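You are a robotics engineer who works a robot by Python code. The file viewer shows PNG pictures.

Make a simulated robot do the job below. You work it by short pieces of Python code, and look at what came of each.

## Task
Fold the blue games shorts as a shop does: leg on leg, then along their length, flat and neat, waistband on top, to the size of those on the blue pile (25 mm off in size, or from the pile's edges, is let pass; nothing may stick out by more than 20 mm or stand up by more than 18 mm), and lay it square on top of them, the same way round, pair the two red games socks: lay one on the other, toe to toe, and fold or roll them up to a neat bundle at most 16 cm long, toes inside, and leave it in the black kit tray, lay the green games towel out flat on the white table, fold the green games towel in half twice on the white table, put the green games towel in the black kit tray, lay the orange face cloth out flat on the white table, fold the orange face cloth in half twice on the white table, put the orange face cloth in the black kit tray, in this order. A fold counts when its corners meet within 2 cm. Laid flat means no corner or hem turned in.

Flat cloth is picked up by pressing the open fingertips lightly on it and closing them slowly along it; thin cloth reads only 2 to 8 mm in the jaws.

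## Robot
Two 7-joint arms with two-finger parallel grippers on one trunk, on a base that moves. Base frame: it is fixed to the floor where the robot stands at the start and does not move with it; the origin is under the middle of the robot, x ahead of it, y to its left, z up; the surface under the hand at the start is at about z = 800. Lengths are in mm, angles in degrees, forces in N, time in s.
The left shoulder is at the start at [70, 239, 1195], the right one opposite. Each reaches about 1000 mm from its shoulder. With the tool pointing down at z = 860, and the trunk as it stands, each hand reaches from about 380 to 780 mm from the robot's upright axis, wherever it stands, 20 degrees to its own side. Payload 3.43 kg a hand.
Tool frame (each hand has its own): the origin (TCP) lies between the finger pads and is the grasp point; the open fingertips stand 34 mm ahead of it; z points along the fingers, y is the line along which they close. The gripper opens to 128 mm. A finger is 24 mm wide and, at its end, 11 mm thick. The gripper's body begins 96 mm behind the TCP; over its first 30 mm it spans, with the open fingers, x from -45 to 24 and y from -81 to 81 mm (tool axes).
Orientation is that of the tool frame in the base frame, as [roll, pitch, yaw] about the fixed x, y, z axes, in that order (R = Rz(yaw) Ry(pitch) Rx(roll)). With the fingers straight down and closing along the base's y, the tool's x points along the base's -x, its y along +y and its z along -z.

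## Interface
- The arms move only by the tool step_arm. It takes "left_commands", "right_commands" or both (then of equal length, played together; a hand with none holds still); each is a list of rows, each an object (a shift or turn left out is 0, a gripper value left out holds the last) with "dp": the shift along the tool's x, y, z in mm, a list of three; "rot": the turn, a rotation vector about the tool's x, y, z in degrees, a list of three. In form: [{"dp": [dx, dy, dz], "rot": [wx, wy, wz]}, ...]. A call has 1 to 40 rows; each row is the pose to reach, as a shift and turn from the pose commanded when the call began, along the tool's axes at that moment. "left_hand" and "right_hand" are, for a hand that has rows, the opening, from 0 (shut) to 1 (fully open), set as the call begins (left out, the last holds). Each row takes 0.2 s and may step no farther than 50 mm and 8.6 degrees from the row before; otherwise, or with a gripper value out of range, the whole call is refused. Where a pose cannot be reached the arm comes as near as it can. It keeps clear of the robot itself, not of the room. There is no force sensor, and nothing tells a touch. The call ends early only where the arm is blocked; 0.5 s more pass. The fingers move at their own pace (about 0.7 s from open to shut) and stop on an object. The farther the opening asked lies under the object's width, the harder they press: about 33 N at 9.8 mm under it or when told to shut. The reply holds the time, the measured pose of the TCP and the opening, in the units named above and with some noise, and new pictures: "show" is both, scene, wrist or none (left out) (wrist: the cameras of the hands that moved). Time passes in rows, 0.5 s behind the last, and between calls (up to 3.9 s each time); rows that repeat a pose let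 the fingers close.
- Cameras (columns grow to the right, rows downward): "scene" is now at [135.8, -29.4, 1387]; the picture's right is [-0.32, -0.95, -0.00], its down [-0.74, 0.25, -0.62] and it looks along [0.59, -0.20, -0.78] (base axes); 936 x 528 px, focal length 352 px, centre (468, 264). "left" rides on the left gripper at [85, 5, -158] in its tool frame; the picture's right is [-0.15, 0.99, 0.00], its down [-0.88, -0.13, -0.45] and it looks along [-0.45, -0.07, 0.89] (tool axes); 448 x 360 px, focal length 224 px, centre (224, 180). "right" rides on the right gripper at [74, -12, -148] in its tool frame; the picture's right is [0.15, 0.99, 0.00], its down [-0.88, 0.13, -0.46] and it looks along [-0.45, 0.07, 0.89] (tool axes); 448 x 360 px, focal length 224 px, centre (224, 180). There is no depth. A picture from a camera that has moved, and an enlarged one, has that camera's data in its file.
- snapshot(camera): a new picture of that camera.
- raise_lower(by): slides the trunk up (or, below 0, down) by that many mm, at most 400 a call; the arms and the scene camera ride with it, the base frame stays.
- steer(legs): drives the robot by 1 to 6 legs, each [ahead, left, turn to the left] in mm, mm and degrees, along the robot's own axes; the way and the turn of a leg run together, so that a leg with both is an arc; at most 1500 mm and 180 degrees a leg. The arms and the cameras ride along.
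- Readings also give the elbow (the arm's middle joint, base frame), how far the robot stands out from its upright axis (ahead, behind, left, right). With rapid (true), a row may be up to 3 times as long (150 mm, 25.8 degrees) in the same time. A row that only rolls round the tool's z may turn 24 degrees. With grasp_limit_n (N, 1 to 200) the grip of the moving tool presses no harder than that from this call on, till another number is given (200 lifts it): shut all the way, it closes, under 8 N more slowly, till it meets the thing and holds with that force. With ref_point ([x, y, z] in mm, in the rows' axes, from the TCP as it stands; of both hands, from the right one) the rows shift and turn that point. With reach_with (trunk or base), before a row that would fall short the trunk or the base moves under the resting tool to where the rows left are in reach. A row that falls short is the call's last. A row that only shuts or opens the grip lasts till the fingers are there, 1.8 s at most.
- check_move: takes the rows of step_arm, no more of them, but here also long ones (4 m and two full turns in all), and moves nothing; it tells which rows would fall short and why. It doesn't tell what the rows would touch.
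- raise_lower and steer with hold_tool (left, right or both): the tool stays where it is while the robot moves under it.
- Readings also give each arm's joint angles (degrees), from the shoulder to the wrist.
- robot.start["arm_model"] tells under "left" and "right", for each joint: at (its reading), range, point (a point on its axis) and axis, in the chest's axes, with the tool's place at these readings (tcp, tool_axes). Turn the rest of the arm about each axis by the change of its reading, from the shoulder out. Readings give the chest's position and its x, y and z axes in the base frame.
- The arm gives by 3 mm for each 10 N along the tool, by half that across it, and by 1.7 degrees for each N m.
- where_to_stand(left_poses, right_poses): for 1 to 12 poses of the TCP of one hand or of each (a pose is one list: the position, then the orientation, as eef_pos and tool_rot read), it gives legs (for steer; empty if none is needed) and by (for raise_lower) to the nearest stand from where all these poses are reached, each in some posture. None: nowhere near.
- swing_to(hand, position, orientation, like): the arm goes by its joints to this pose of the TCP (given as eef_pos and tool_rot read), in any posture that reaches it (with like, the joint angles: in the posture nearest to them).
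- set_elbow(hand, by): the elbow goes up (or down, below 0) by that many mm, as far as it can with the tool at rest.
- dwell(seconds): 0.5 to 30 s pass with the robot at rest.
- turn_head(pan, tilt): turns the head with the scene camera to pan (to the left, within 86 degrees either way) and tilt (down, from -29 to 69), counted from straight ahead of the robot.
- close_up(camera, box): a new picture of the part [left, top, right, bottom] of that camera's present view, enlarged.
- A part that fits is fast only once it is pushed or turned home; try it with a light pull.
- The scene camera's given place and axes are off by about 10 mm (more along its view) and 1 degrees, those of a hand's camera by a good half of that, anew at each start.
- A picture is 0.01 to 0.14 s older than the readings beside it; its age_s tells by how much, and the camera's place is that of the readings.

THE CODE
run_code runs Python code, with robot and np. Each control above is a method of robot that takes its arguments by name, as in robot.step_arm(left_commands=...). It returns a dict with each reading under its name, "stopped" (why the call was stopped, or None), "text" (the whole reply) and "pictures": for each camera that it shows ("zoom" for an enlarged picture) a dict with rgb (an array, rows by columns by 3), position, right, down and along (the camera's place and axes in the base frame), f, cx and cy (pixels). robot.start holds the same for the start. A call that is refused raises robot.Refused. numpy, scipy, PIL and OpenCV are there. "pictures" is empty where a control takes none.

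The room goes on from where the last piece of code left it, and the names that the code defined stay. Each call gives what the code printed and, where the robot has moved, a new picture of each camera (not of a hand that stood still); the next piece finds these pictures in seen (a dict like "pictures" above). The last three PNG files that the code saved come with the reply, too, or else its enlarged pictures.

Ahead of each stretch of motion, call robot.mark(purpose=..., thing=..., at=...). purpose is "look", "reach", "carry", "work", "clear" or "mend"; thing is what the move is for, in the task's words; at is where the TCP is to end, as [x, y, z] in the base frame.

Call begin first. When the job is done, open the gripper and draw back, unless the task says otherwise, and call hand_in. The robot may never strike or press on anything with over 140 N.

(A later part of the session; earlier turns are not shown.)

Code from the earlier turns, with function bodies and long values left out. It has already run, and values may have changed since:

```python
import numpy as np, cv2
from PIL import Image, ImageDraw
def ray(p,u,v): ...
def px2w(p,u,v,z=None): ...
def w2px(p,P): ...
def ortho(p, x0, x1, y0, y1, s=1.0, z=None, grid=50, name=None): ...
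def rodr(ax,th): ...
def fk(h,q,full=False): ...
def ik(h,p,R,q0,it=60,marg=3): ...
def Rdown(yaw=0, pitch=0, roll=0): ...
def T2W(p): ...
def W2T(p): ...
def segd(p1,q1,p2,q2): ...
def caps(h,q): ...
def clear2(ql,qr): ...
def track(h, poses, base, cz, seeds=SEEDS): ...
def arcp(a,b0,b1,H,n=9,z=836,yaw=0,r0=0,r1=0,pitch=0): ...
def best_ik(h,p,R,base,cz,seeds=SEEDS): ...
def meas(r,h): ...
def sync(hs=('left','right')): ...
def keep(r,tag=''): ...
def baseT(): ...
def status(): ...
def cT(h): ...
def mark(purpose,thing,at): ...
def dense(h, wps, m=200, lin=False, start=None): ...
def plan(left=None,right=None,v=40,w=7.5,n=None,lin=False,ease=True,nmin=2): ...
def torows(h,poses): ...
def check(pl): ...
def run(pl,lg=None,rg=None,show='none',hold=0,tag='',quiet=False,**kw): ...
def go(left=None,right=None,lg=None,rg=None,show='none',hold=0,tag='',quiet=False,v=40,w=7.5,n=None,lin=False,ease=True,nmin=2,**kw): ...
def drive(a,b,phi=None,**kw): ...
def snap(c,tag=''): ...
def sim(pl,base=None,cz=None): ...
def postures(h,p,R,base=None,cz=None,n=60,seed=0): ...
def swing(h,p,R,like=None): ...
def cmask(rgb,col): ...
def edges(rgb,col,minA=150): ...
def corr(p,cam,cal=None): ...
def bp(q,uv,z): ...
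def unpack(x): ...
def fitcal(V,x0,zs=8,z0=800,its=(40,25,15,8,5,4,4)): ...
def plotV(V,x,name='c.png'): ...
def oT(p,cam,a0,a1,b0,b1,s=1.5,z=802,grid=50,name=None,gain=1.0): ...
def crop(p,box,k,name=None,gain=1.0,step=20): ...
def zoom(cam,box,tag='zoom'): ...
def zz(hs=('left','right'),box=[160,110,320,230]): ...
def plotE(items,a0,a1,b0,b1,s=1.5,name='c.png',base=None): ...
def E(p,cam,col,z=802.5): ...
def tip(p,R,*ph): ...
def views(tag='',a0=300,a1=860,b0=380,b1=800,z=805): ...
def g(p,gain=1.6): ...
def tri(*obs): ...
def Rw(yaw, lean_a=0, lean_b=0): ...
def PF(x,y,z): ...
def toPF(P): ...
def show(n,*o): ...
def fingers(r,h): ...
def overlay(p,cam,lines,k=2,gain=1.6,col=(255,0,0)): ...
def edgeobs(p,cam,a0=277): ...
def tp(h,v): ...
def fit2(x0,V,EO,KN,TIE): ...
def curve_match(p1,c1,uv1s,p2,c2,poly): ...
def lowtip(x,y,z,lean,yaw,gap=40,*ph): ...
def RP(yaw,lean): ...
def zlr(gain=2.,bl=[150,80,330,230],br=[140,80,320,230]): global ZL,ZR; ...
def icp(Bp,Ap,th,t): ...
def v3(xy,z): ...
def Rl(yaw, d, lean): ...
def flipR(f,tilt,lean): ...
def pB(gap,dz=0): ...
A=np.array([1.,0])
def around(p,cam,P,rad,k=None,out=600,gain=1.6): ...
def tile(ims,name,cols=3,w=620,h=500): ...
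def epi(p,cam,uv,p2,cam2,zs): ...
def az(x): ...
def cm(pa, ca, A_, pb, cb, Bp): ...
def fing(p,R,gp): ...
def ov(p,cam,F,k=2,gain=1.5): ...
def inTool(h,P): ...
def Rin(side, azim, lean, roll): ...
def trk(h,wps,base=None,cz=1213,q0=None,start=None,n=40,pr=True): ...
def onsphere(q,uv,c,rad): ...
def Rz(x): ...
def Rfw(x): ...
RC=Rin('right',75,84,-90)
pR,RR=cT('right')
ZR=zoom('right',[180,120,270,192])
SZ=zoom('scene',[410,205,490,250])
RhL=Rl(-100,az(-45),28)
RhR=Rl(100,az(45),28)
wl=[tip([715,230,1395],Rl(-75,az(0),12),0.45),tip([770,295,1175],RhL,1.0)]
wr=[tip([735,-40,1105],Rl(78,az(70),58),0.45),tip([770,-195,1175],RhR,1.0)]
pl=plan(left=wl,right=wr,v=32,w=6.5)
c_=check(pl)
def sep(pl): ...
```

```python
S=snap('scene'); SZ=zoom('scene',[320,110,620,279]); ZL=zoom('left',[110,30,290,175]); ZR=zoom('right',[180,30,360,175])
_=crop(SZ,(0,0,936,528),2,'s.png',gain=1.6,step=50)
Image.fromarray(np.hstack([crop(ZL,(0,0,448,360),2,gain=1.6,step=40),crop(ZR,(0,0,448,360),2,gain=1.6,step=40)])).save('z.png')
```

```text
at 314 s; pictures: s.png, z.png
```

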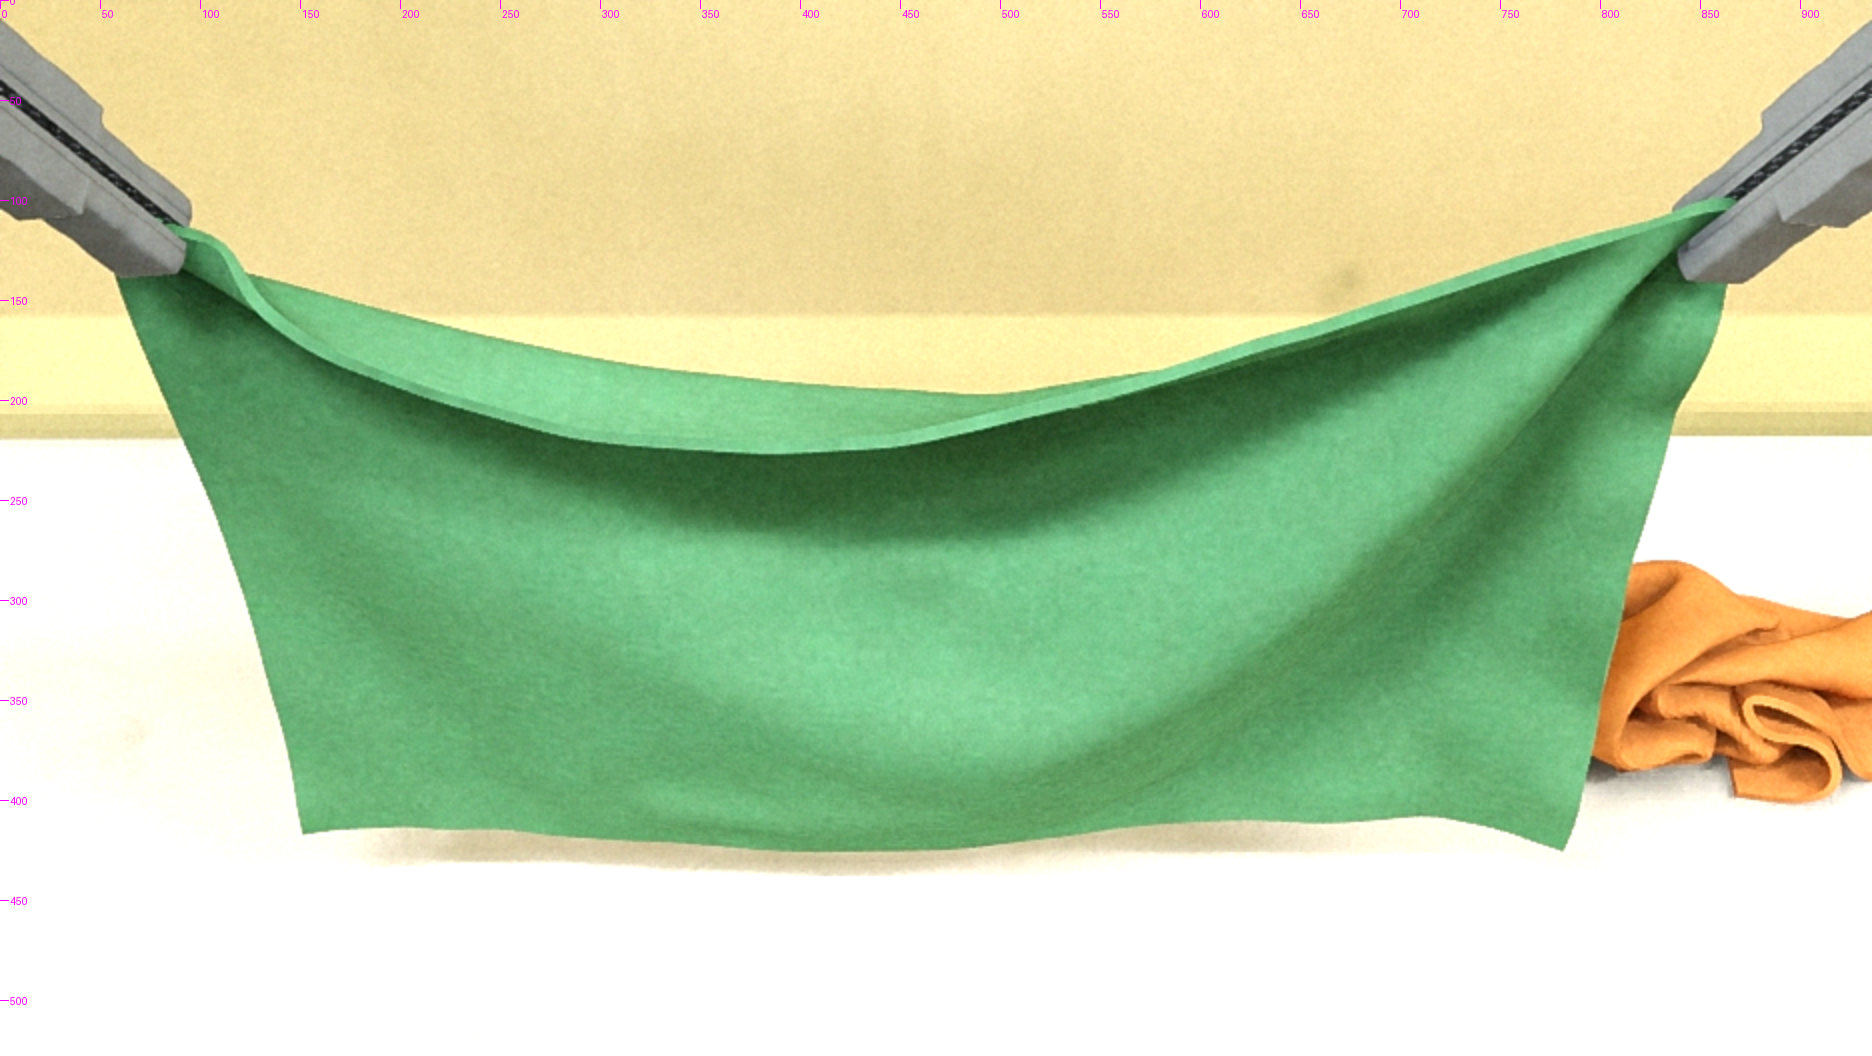

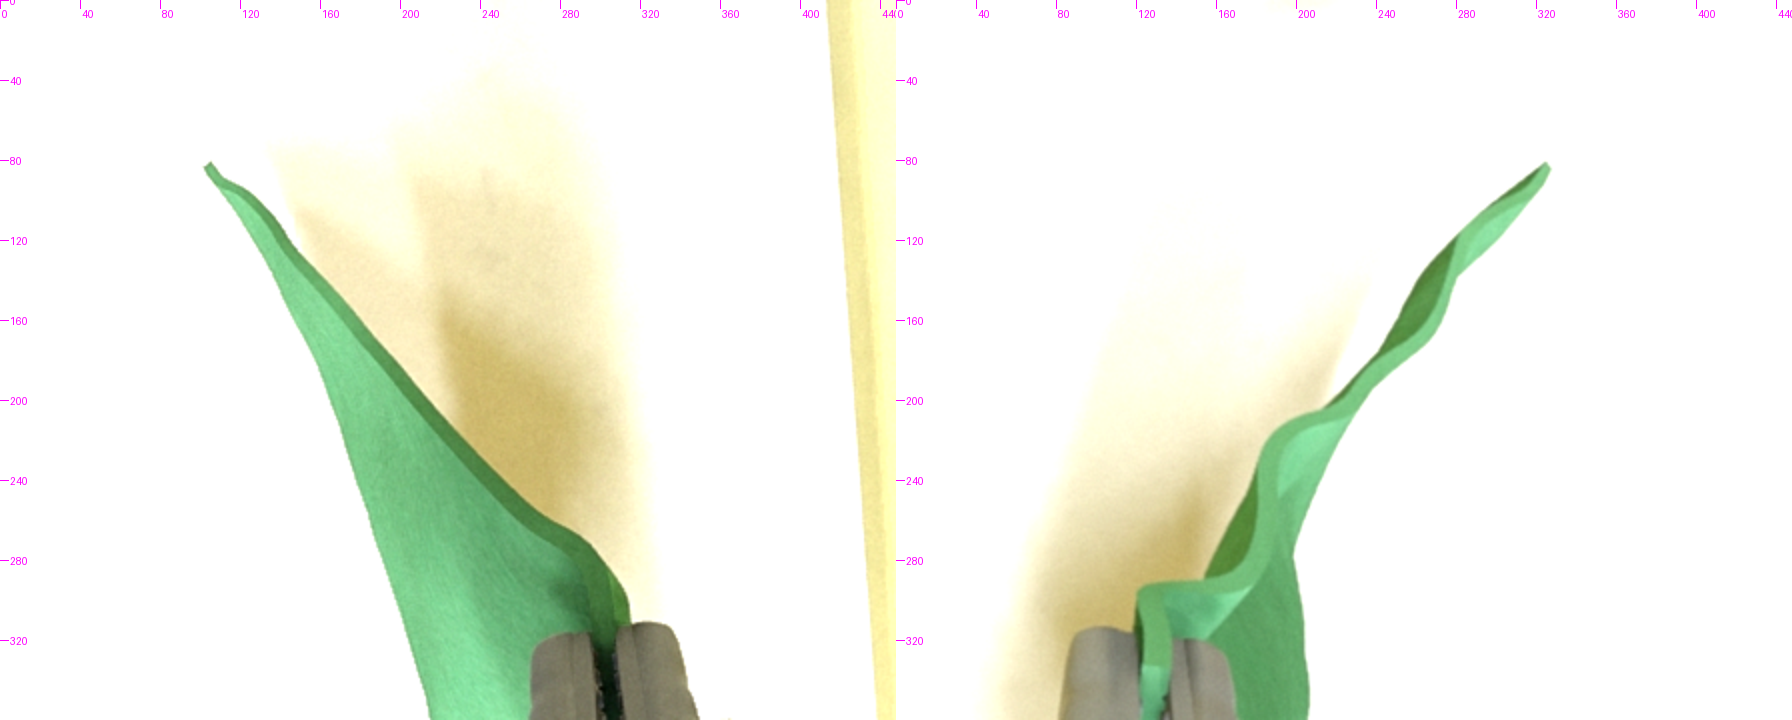

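```python
cl,e1=tri((SZ,'scene',(152,416)),(ZL,'left',(104,82))); cr,e2=tri((SZ,'scene',(781,425)),(ZR,'right',(326,82))); print(cl,e1,cr,e2,np.linalg.norm(cl-cr))
q=corr(SZ,'scene')
def ona(q,uv,a):
    d=q['along']+q['right']*((uv[0]-q['cx'])/q['f'])+q['down']*((uv[1]-q['cy'])/q['f']); return q['position']+d*(a-q['position'][0])/d[0]
print('bottom mid',ona(q,(430,425),780),ona(q,(430,425),800))
top=[((90,118),770),((110,122),768),((135,160),755),((170,183),748),((230,203),742),((300,219),738),((380,224),735),((460,218),738),((550,195),742),((650,163),752),((750,130),762),((860,102),770)]
P=np.array([ona(q,uv,a_) for uv,a_ in top]); print(P.round(),np.linalg.norm(np.diff(P,axis=0),axis=1).sum())
```

```text
[768.4 324.7 861.7] 1.2157777947555828 [ 756.2 -220.6  869.8] 0.01231505247336809 545.5470461244865
bottom mid [780.   82.2 835.4] [800.   83.3 808.1]
[[ 770.  290. 1176.]
 [ 768.  277. 1175.]
 [ 755.  264. 1156.]
 [ 748.  243. 1143.]
 [ 742.  206. 1132.]
 [ 738.  161. 1122.]
 [ 735.  108. 1120.]
 [ 738.   55. 1123.]
 [ 742.   -3. 1139.]
 [ 752.  -66. 1157.]
 [ 762. -127. 1175.]
 [ 770. -194. 1190.]] 516.6714145845392
at 314 s; pictures: none, as the robot has not moved
```

```python
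def lay(side,ph,a,z,lean,azi,half,bc):
    sg=1 if side=='left' else -1
    return tip([a,bc+sg*half,z],Rl(-sg*(90+azi*0.9),az(-sg*azi),lean),ph)
path=[(0.2,795,1140,28,35,259),(0.32,775,1095,30,30,261),(0.6,610,965,40,27,262),(0.85,490,860,50,25,262),(1.0,450,819,52,25,262)]
pl=plan(left=[lay('left',*p,70) for p in path],right=[lay('right',*p,70) for p in path],v=30,w=6); print(len(pl['left'])); sim(pl); c_=check(pl); print(sep(pl))
if 'every row' in c_['text']:
    mark('work','green games towel (lay it out flat)',pl['left'][-1][0])
    r=run(pl)
    SZ=zoom('scene',[280,215,640,418]); _=crop(SZ,(0,0,936,528),1,'s.png',gain=1.6,step=50)
    zlr(1.5,[130,60,380,261],[70,60,320,261])
```

```text
32
left ik err 0.4 q end [  9.  60. -80. 107. -54. -35.  18.]
right ik err 0.5 q end [ -4.  54. -62. 109. -44. -30.  -1.]
clear [338.9 197.2]
every row is in reach
[492, 497, 503, 508, 513, 516, 518, 519, 520, 521, 522, 522, 523, 523, 523, 523, 524, 524, 524, 524, 524, 524, 524, 524, 524, 524, 524, 524, 524, 524, 524, 524]
left T [422.  344.3 841.6] err [-3.7  1.   1.7] rot err 0.4 gap 2.7 q [ 10.  60. -82. 108. -55. -36.  19.] elbow [ 166.7  648.6 1225. ]
right T [ 424.7 -202.   840.5] err [-1.   1.3  0.6] rot err 0.3 gap 3.0 q [ -3.  54. -63. 110. -45. -32.   0.] elbow [ 116.5 -517.5 1184. ]
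t 321.2 base [51.5 50.3  0. ] chest z 1459.2 stopped None
at 321 s; pictures: scene, right, left, s.png, z.png
```

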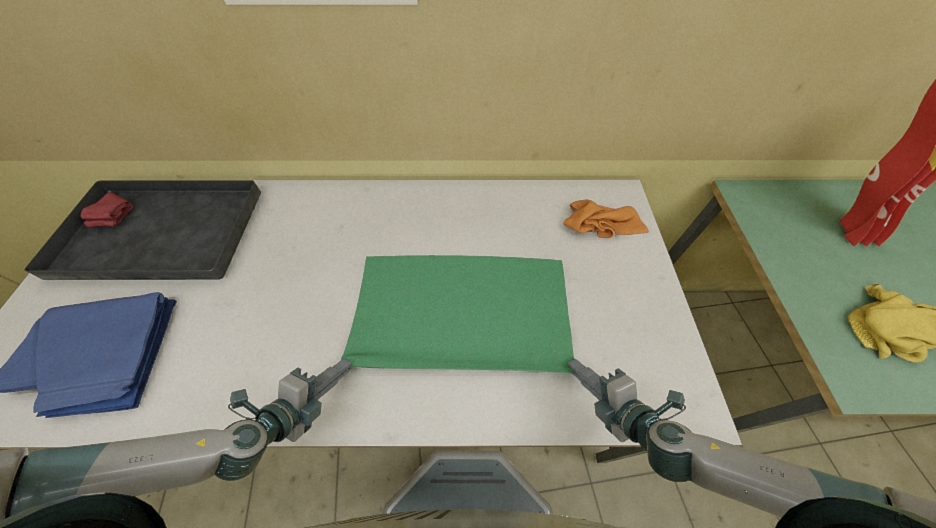

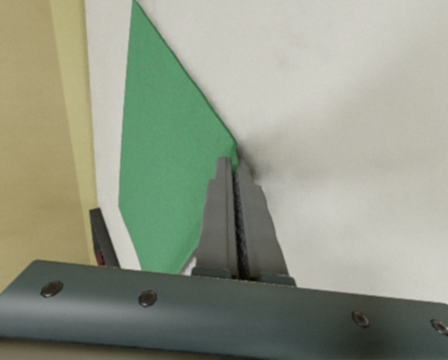

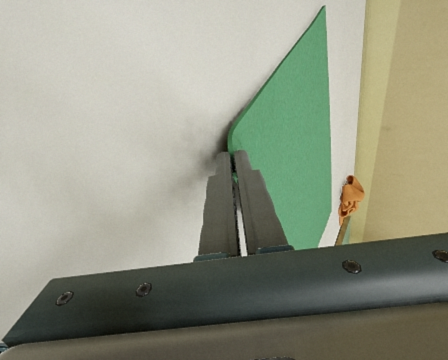

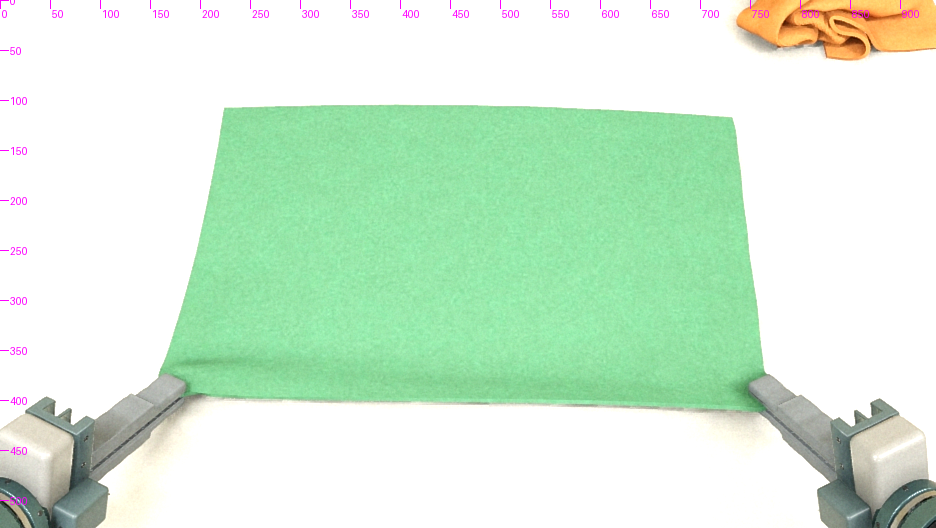

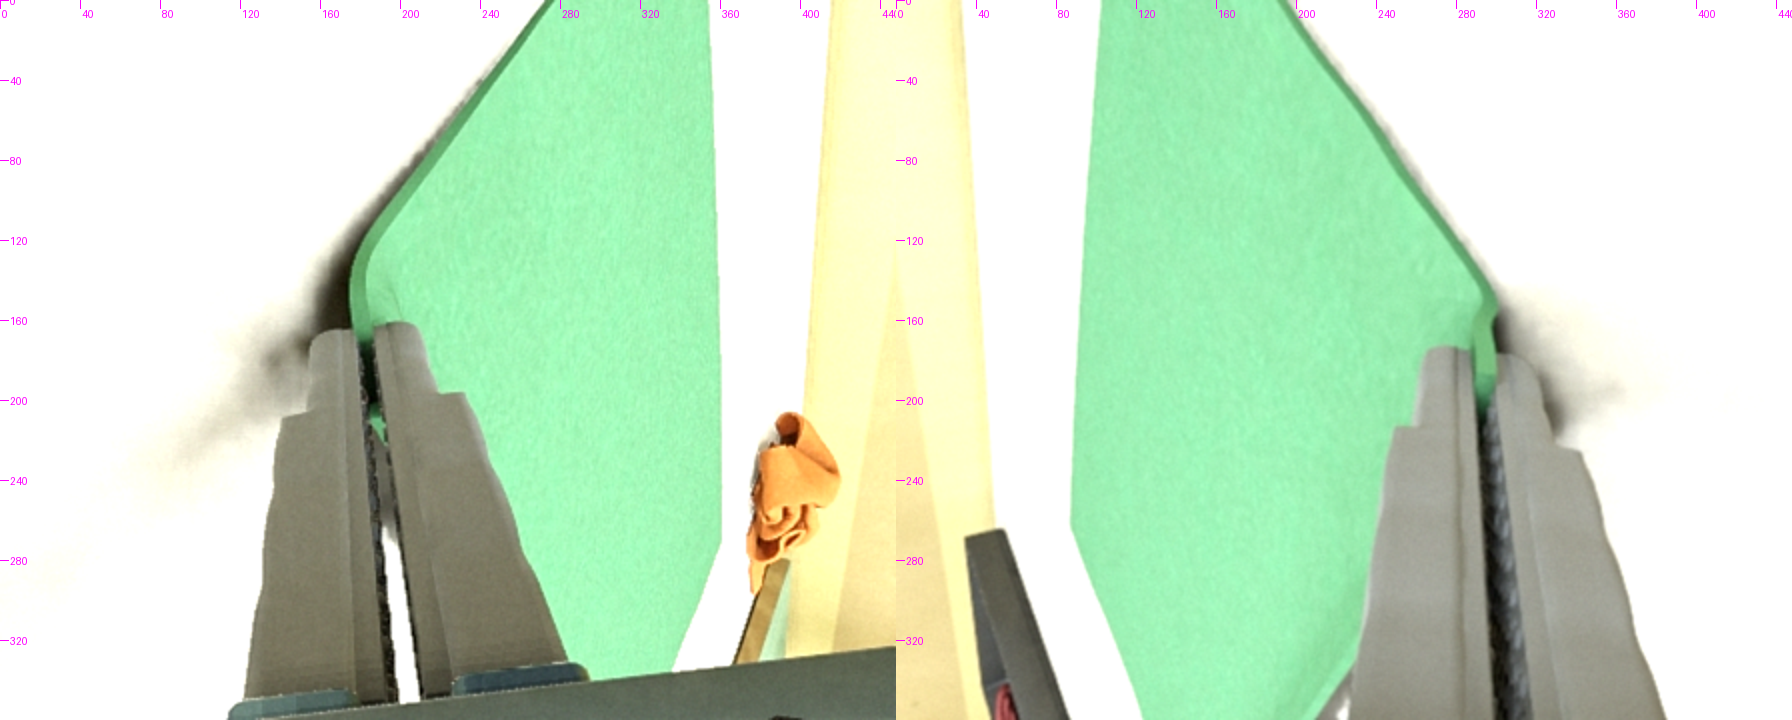

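```python
def back(h,d,up=0,ph=None):
    p,R=cT(h); w=(p-d*R[:,2]+np.array([0,0,up]),R); return w if ph is None else w+(ph,)
mark('clear','green games towel',back('left',60,15)[0])
r=go(left=[back('left',0,0,0.28),back('left',32,-6,0.65),back('left',65,10,1.0)],right=[back('right',0,0,0.28),back('right',32,-6,0.65),back('right',65,10,1.0)],n=7,lg=20,rg=20)
SZ=zoom('scene',[300,225,620,405]); _=crop(SZ,(0,0,936,528),1,'s.png',gain=1.4,step=50)
zlr(1.3,[150,60,350,221],[100,60,300,221])
```

```text
left T [375.7 366.  891.8] err [-3.6  1.   1.8] rot err 0.4 gap 19.7 q [  5.  68. -82. 118. -58. -40.  20.] elbow [ 142.5  678.3 1274. ]
right T [ 378.8 -223.6  889.7] err [-0.5  1.4 -0.3] rot err 0.3 gap 20.0 q [ -9.  62. -62. 120. -48. -36.   3.] elbow [  96.7 -551.6 1234. ]
t 323.5 base [51.5 50.3  0. ] chest z 1459.6 stopped None
at 323 s; pictures: scene, right, left, s.png, z.png
```

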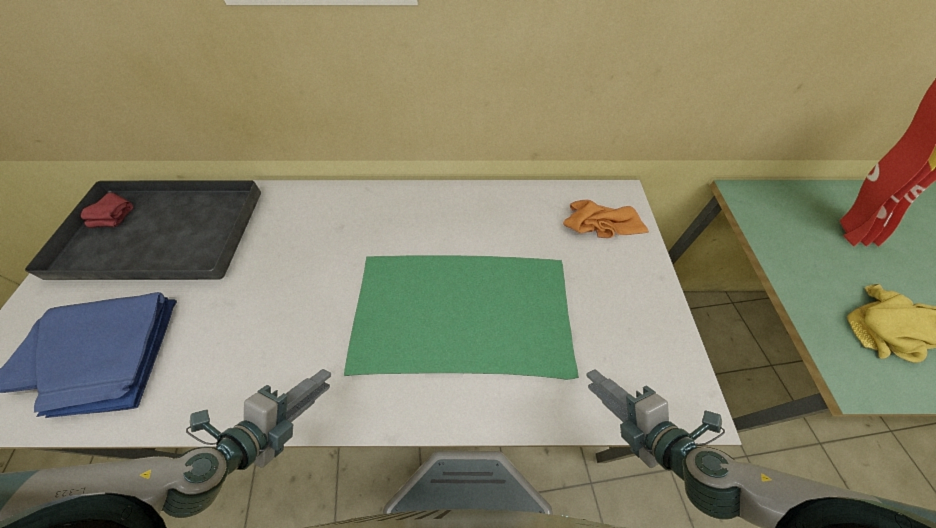

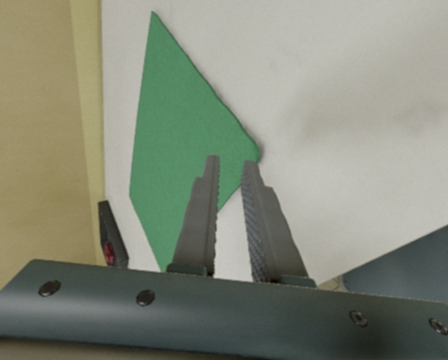

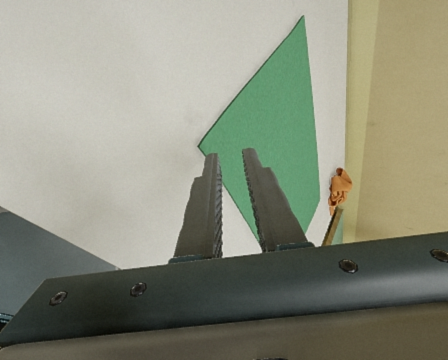

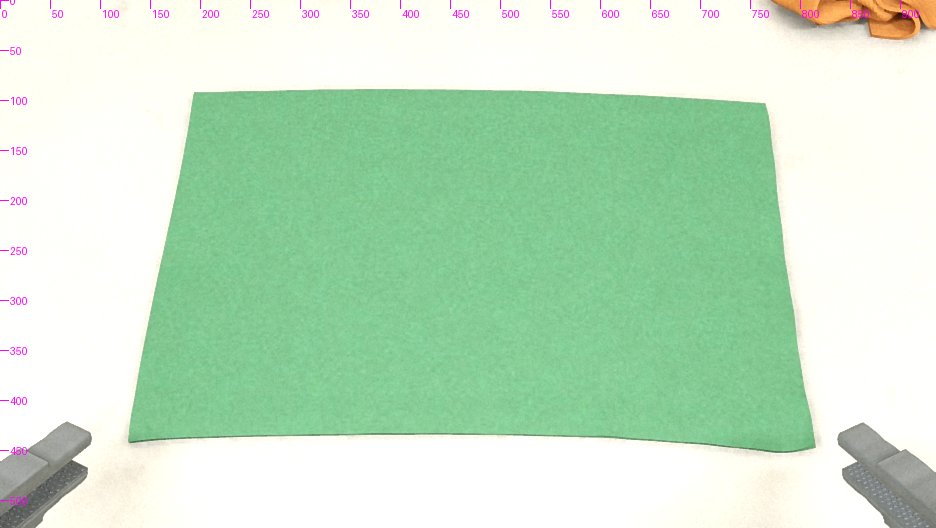

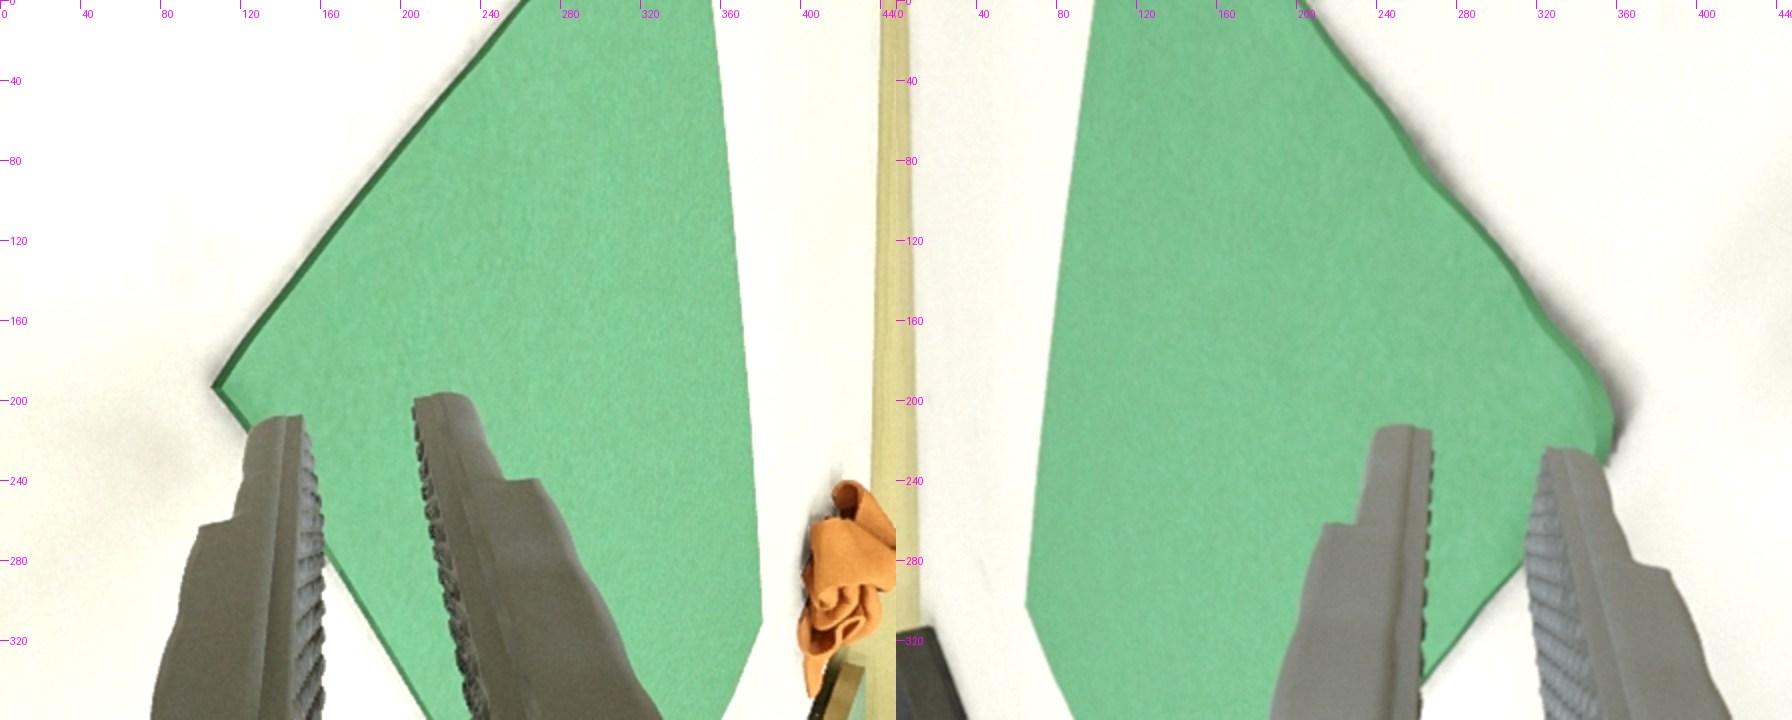

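```python
def corners_of(P,guess,lo=12,hi=90):
    # corners from lines fitted to the outline near each guessed corner
    G=np.array(guess,float); out=[]
    for i in range(4):
        L=[]
        for j in (i-1,(i+1)%4):
            d=G[j]-G[i]; d/=np.linalg.norm(d); n=np.array([-d[1],d[0]]); t=(P[:,:2]-G[i])@d; s=(P[:,:2]-G[i])@n
            m=(t>lo)&(t<hi)&(abs(s)<11)
            if m.sum()<5: L=None; break
            k=np.polyfit(t[m],s[m],1); L.append((G[i]+k[1]*n,d+k[0]*n))
        if L is None: out.append(G[i]*np.nan); continue
        t=np.linalg.solve(np.stack([L[0][1],-L[1][1]],1),L[1][0]-L[0][0]); out.append(L[0][0]+t[0]*L[0][1])
    return np.array(out)
q=corr(SZ,'scene'); G=bp(q,np.array([[129,441.],[194,93],[766,104],[815,447]]),803)[:,:2]; print(G)
PS=E(SZ,'scene','green',803); TW=corners_of(PS,G); print(TW, np.linalg.norm(TW-np.roll(TW,1,0),axis=1))
print('near left by hand cam',bp(corr(ZL,'left'),np.array([108,193.]),803))
print('near right',tri((SZ,'scene',(815,447)),(ZR,'right',(357,222))))
plotE([(PS,(0,150,0)),(E(ZL,'left','green',802),(0,0,255)),(E(ZR,'right','green',802),(255,0,0))],380,800,-260,400,2)
```

```text
[[ 426.6  341.4]
 [ 764.2  344.6]
 [ 753.7 -213.4]
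 [ 424.  -205. ]]
[[ 426.   343.4]
 [ 765.   344.4]
 [ 754.6 -214.8]
 [ 417.2 -206.2]] [549.6 339.  559.3 337.5]
near left by hand cam [423.  343.6 803. ]
near right (array([ 417.3, -200.3,  814.7]), np.float64(3.385881563946596))
at 323 s; pictures: c.png
```

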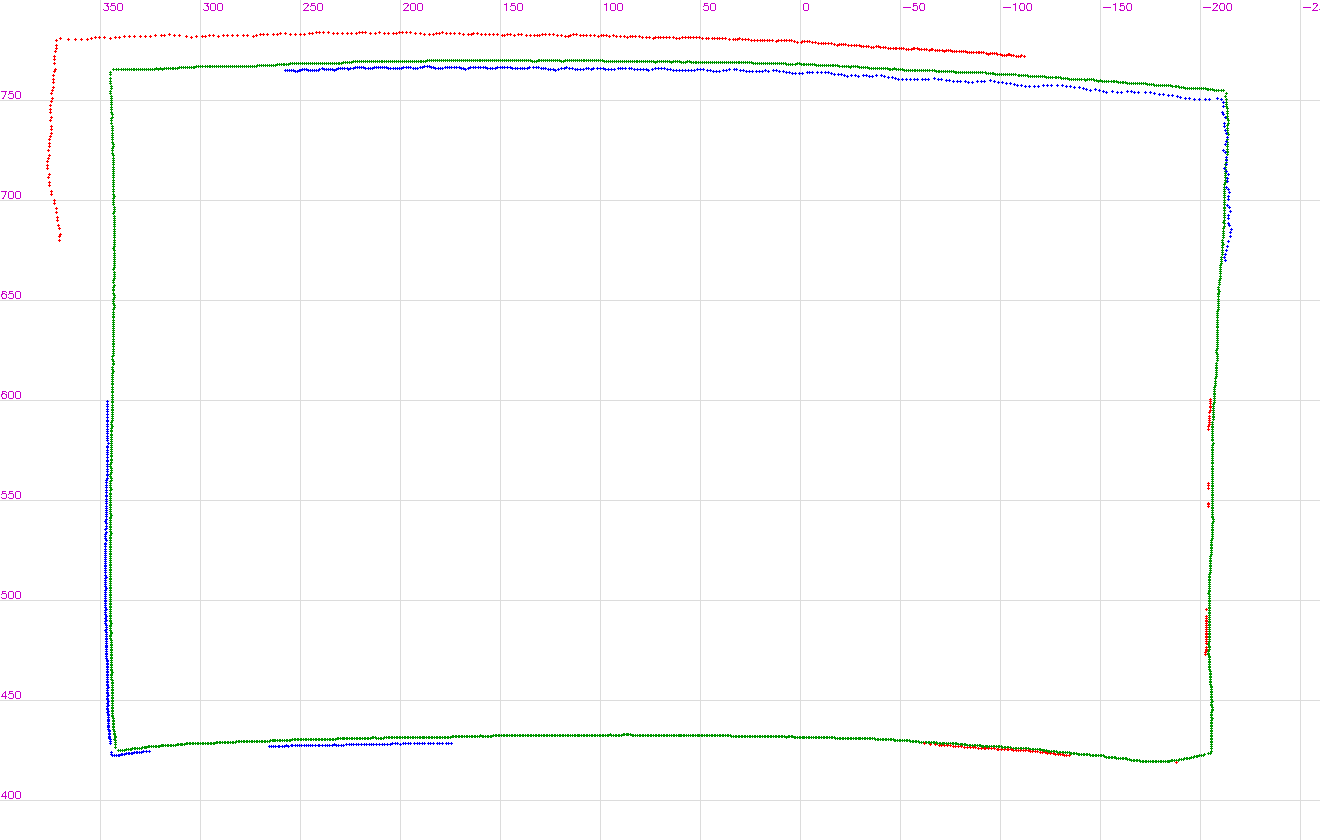

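```python
ZR=zoom('right',[220,120,295,180]); Z4=zoom('scene',[535,350,601,387])
Image.fromarray(np.hstack([crop(ZR,(0,0,448,360),2,gain=1.3,step=40)[:720],cv2.resize(crop(Z4,(0,0,936,528),1,gain=1.3,step=50),None,fx=720/528,fy=720/528)[:720,:1000]])).save('z.png')
```

```text
at 323 s; pictures: z.png
```

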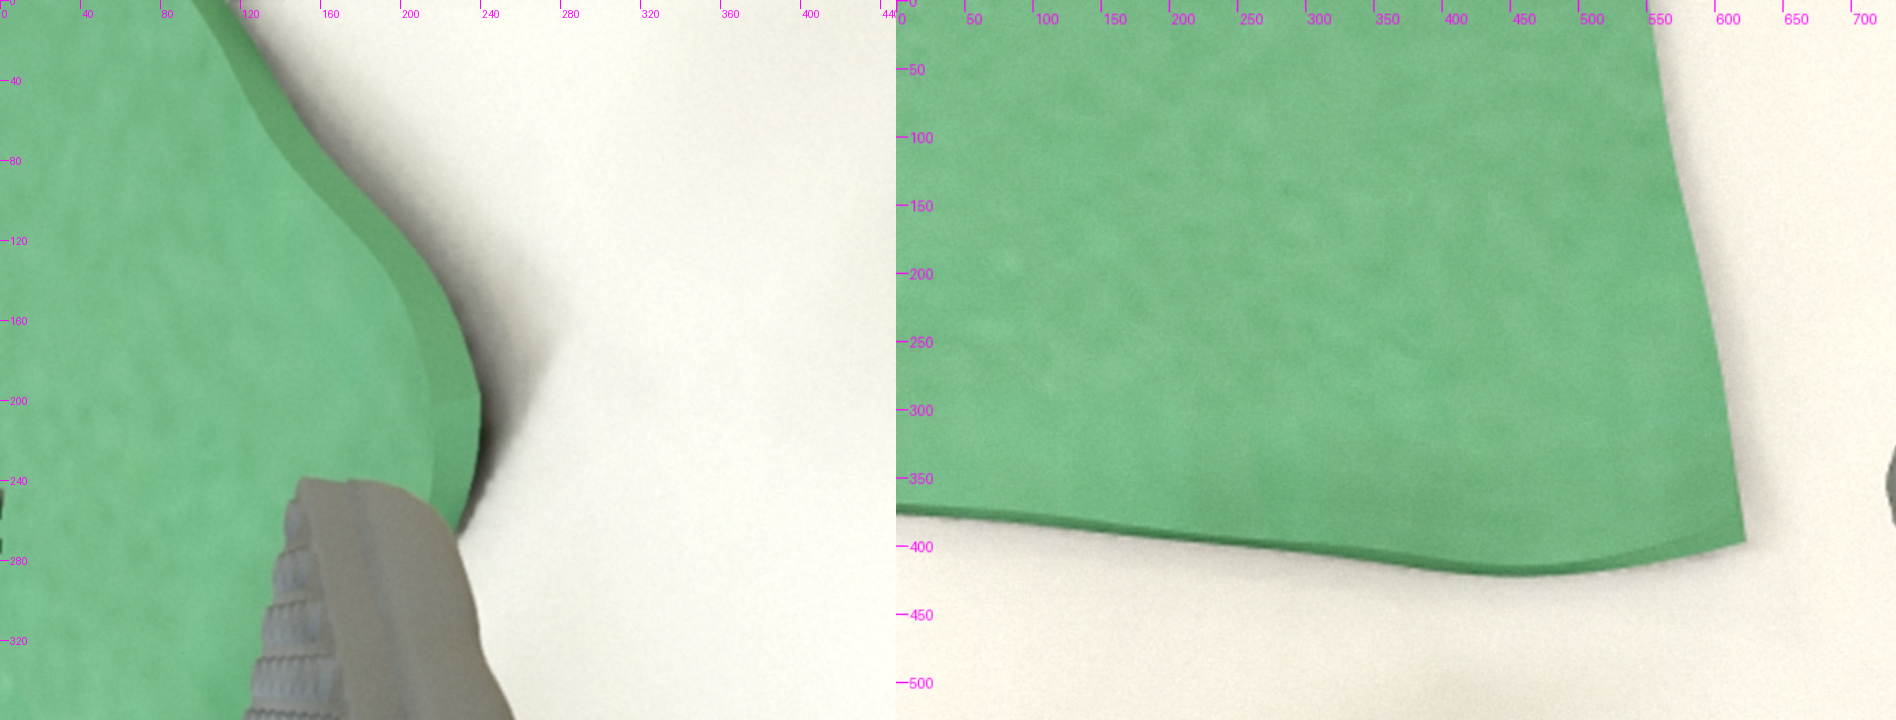

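```python
RpL=Rl(-90,A,-3); RpR=Rl(90,A,-3)
wl=[tip([520,335,915],Rl(-103,az(-15),35),0.4),tip([700,300,890],Rl(-92,A,6),0.82),tip([754,294,836],RpL,1.0)]
wr=[tip([515,-200,915],Rl(103,az(15),35),0.4),tip([692,-168,890],Rl(92,A,6),0.82),tip([746,-163,836],RpR,1.0)]
pl=plan(left=wl,right=wr,v=42,w=7.5); print(len(pl['left'])); sim(pl); c_=check(pl)
if 'every row' in c_['text']:
    mark('reach','green games towel (far corners)',tip([754,294,802],RpL)[0])
    r=run(pl,lg=42,rg=42)
    zlr(1.3,[100,40,340,233],[110,40,350,233])
    PL=E(ZL,'left','green',803); PR=E(ZR,'right','green',803)
    plotE([(PS,(0,150,0)),(PL,(0,0,255)),(PR,(255,0,0))],600,800,-260,400,2)
```

```text
15
left ik err 0.4 q end [ 59.  18. -84.  41.  74. -69. -66.]
right ik err 0.5 q end [ 54.  16. -68.  44.  60. -75. -64.]
clear [338.9 193. ]
every row is in reach
left T [752.7 295.3 870.4] err [-3.   1.3  0.4] rot err 0.3 gap 41.6 q [ 59.  21. -83.  46.  72. -70. -62.] elbow [ 475.6  411.  1249. ]
right T [ 747.5 -163.2  870.4] err [-0.3 -0.2  0.4] rot err 0.4 gap 42.1 q [ 53.  17. -66.  48.  57. -77. -62.] elbow [ 459.4 -287.5 1217. ]
t 327.1 base [51.4 50.4  0. ] chest z 1459.1 stopped None
at 327 s; pictures: scene, right, left, z.png, c.png
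```

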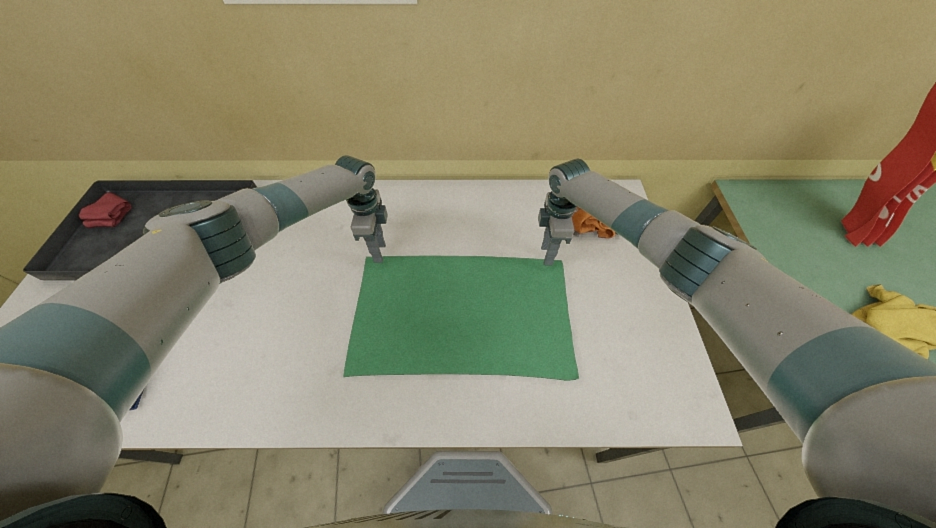

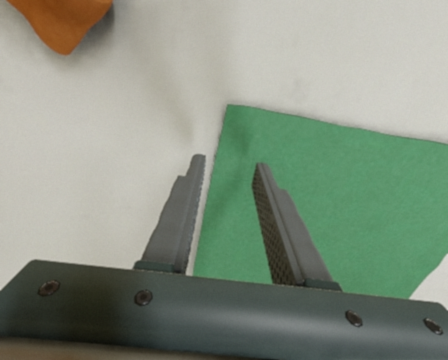

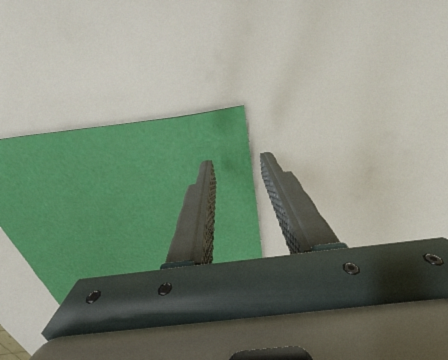

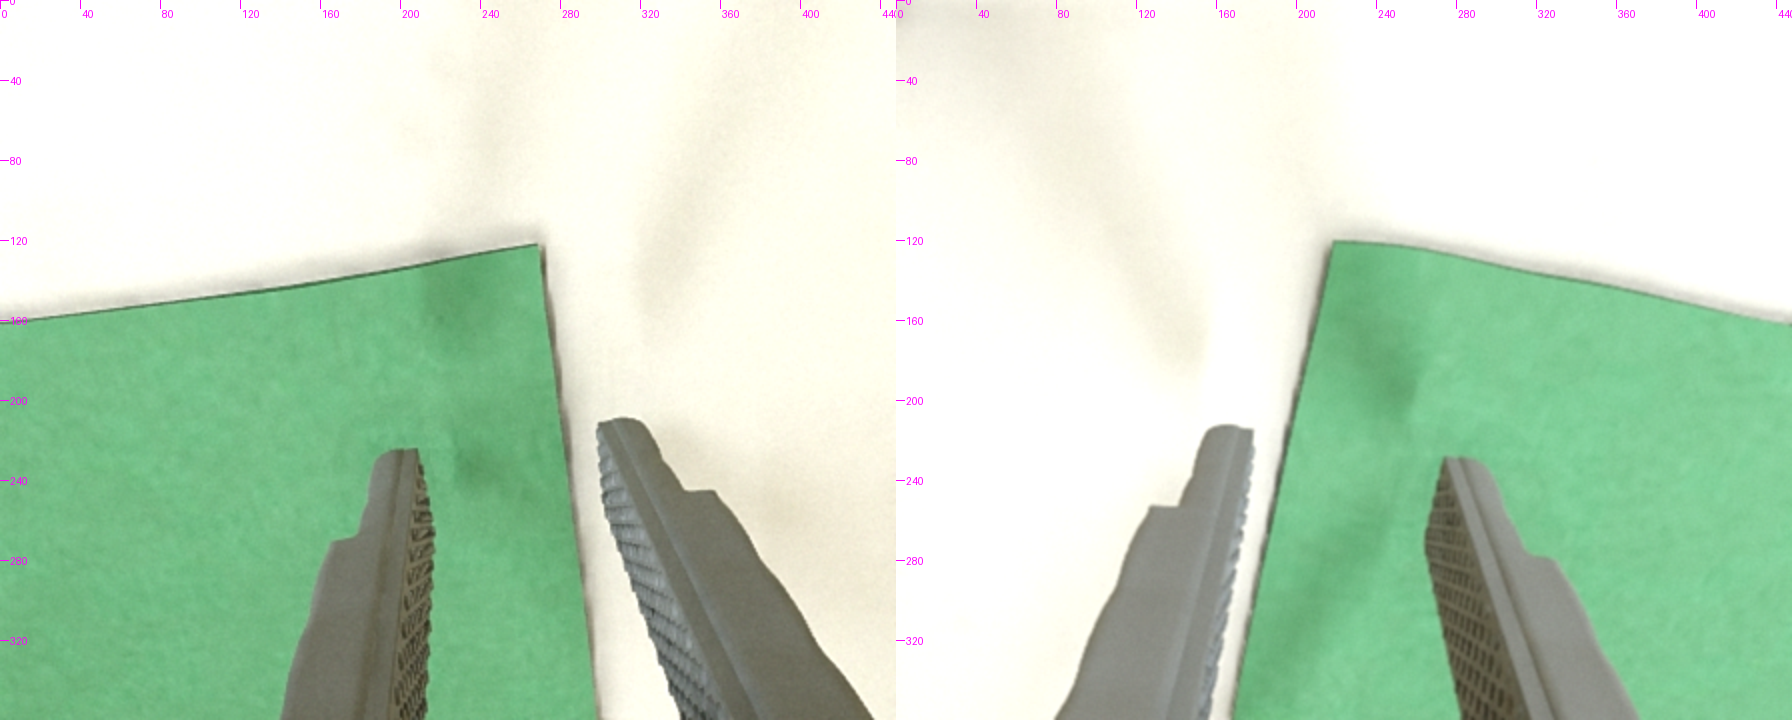

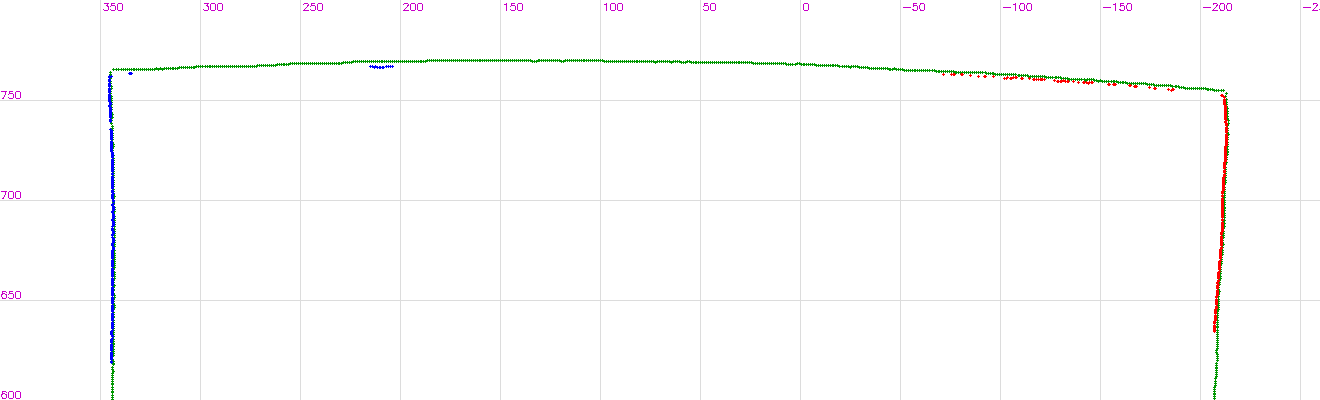

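```python
sync()
aL,aR=753.5,746.
r=go(left=[tip([aL,294,812],RpL),tip([aL,294,801],RpL)],right=[tip([aR,-163,812],RpR),tip([aR,-163,801],RpR)],v=14)
zlr(1.3,[160,100,300,213],[150,100,290,213]); Za,Zb=ZL,ZR
n=10
pl={'left':[tip([aL-min(16.5,2.0*i+1),294,801-0.7*min(1,i/8)],RpL) for i in range(1,n+1)],'right':[tip([aR-min(16.5,2.0*i+1),-163,801-0.7*min(1,i/8)],RpR) for i in range(1,n+1)]}
r=run(pl,lg=0,rg=0,grasp_limit_n=7)
Image.fromarray(np.hstack([crop(Za,(0,0,448,360),2,gain=1.3,step=40),crop(Zb,(0,0,448,360),2,gain=1.3,step=40)])).save('y.png')
zlr(1.3,[160,90,300,203],[150,90,290,203])
```

```text
left T [756.  294.  836.1] err [0.8 0.  1.1] rot err 0.3 gap 41.6 q [ 57.  16. -82.  35.  73. -66. -69.] elbow [ 476.3  375.2 1233. ]
right T [ 748.8 -163.4  836.9] err [ 1.  -0.4  1.9] rot err 0.3 gap 42.1 q [ 52.  13. -66.  38.  57. -72. -68.] elbow [ 462.1 -256.7 1211. ]
t 328.3 base [51.5 50.3  0. ] chest z 1459.4 stopped None
left T [738.9 294.1 837.1] err [0.2 0.1 2.8] rot err 0.3 gap 5.4 q [ 56.  19. -82.  43.  71. -67. -64.] elbow [ 467.1  400.7 1231. ]
right T [ 731.9 -162.6  837.7] err [0.6 0.4 3.4] rot err 0.3 gap 4.6 q [ 50.  16. -66.  45.  56. -74. -64.] elbow [ 450.4 -279.5 1202. ]
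t 331.1 base [51.4 50.4  0. ] chest z 1459.3 stopped None
at 331 s; pictures: scene, right, left, y.png, z.png
```

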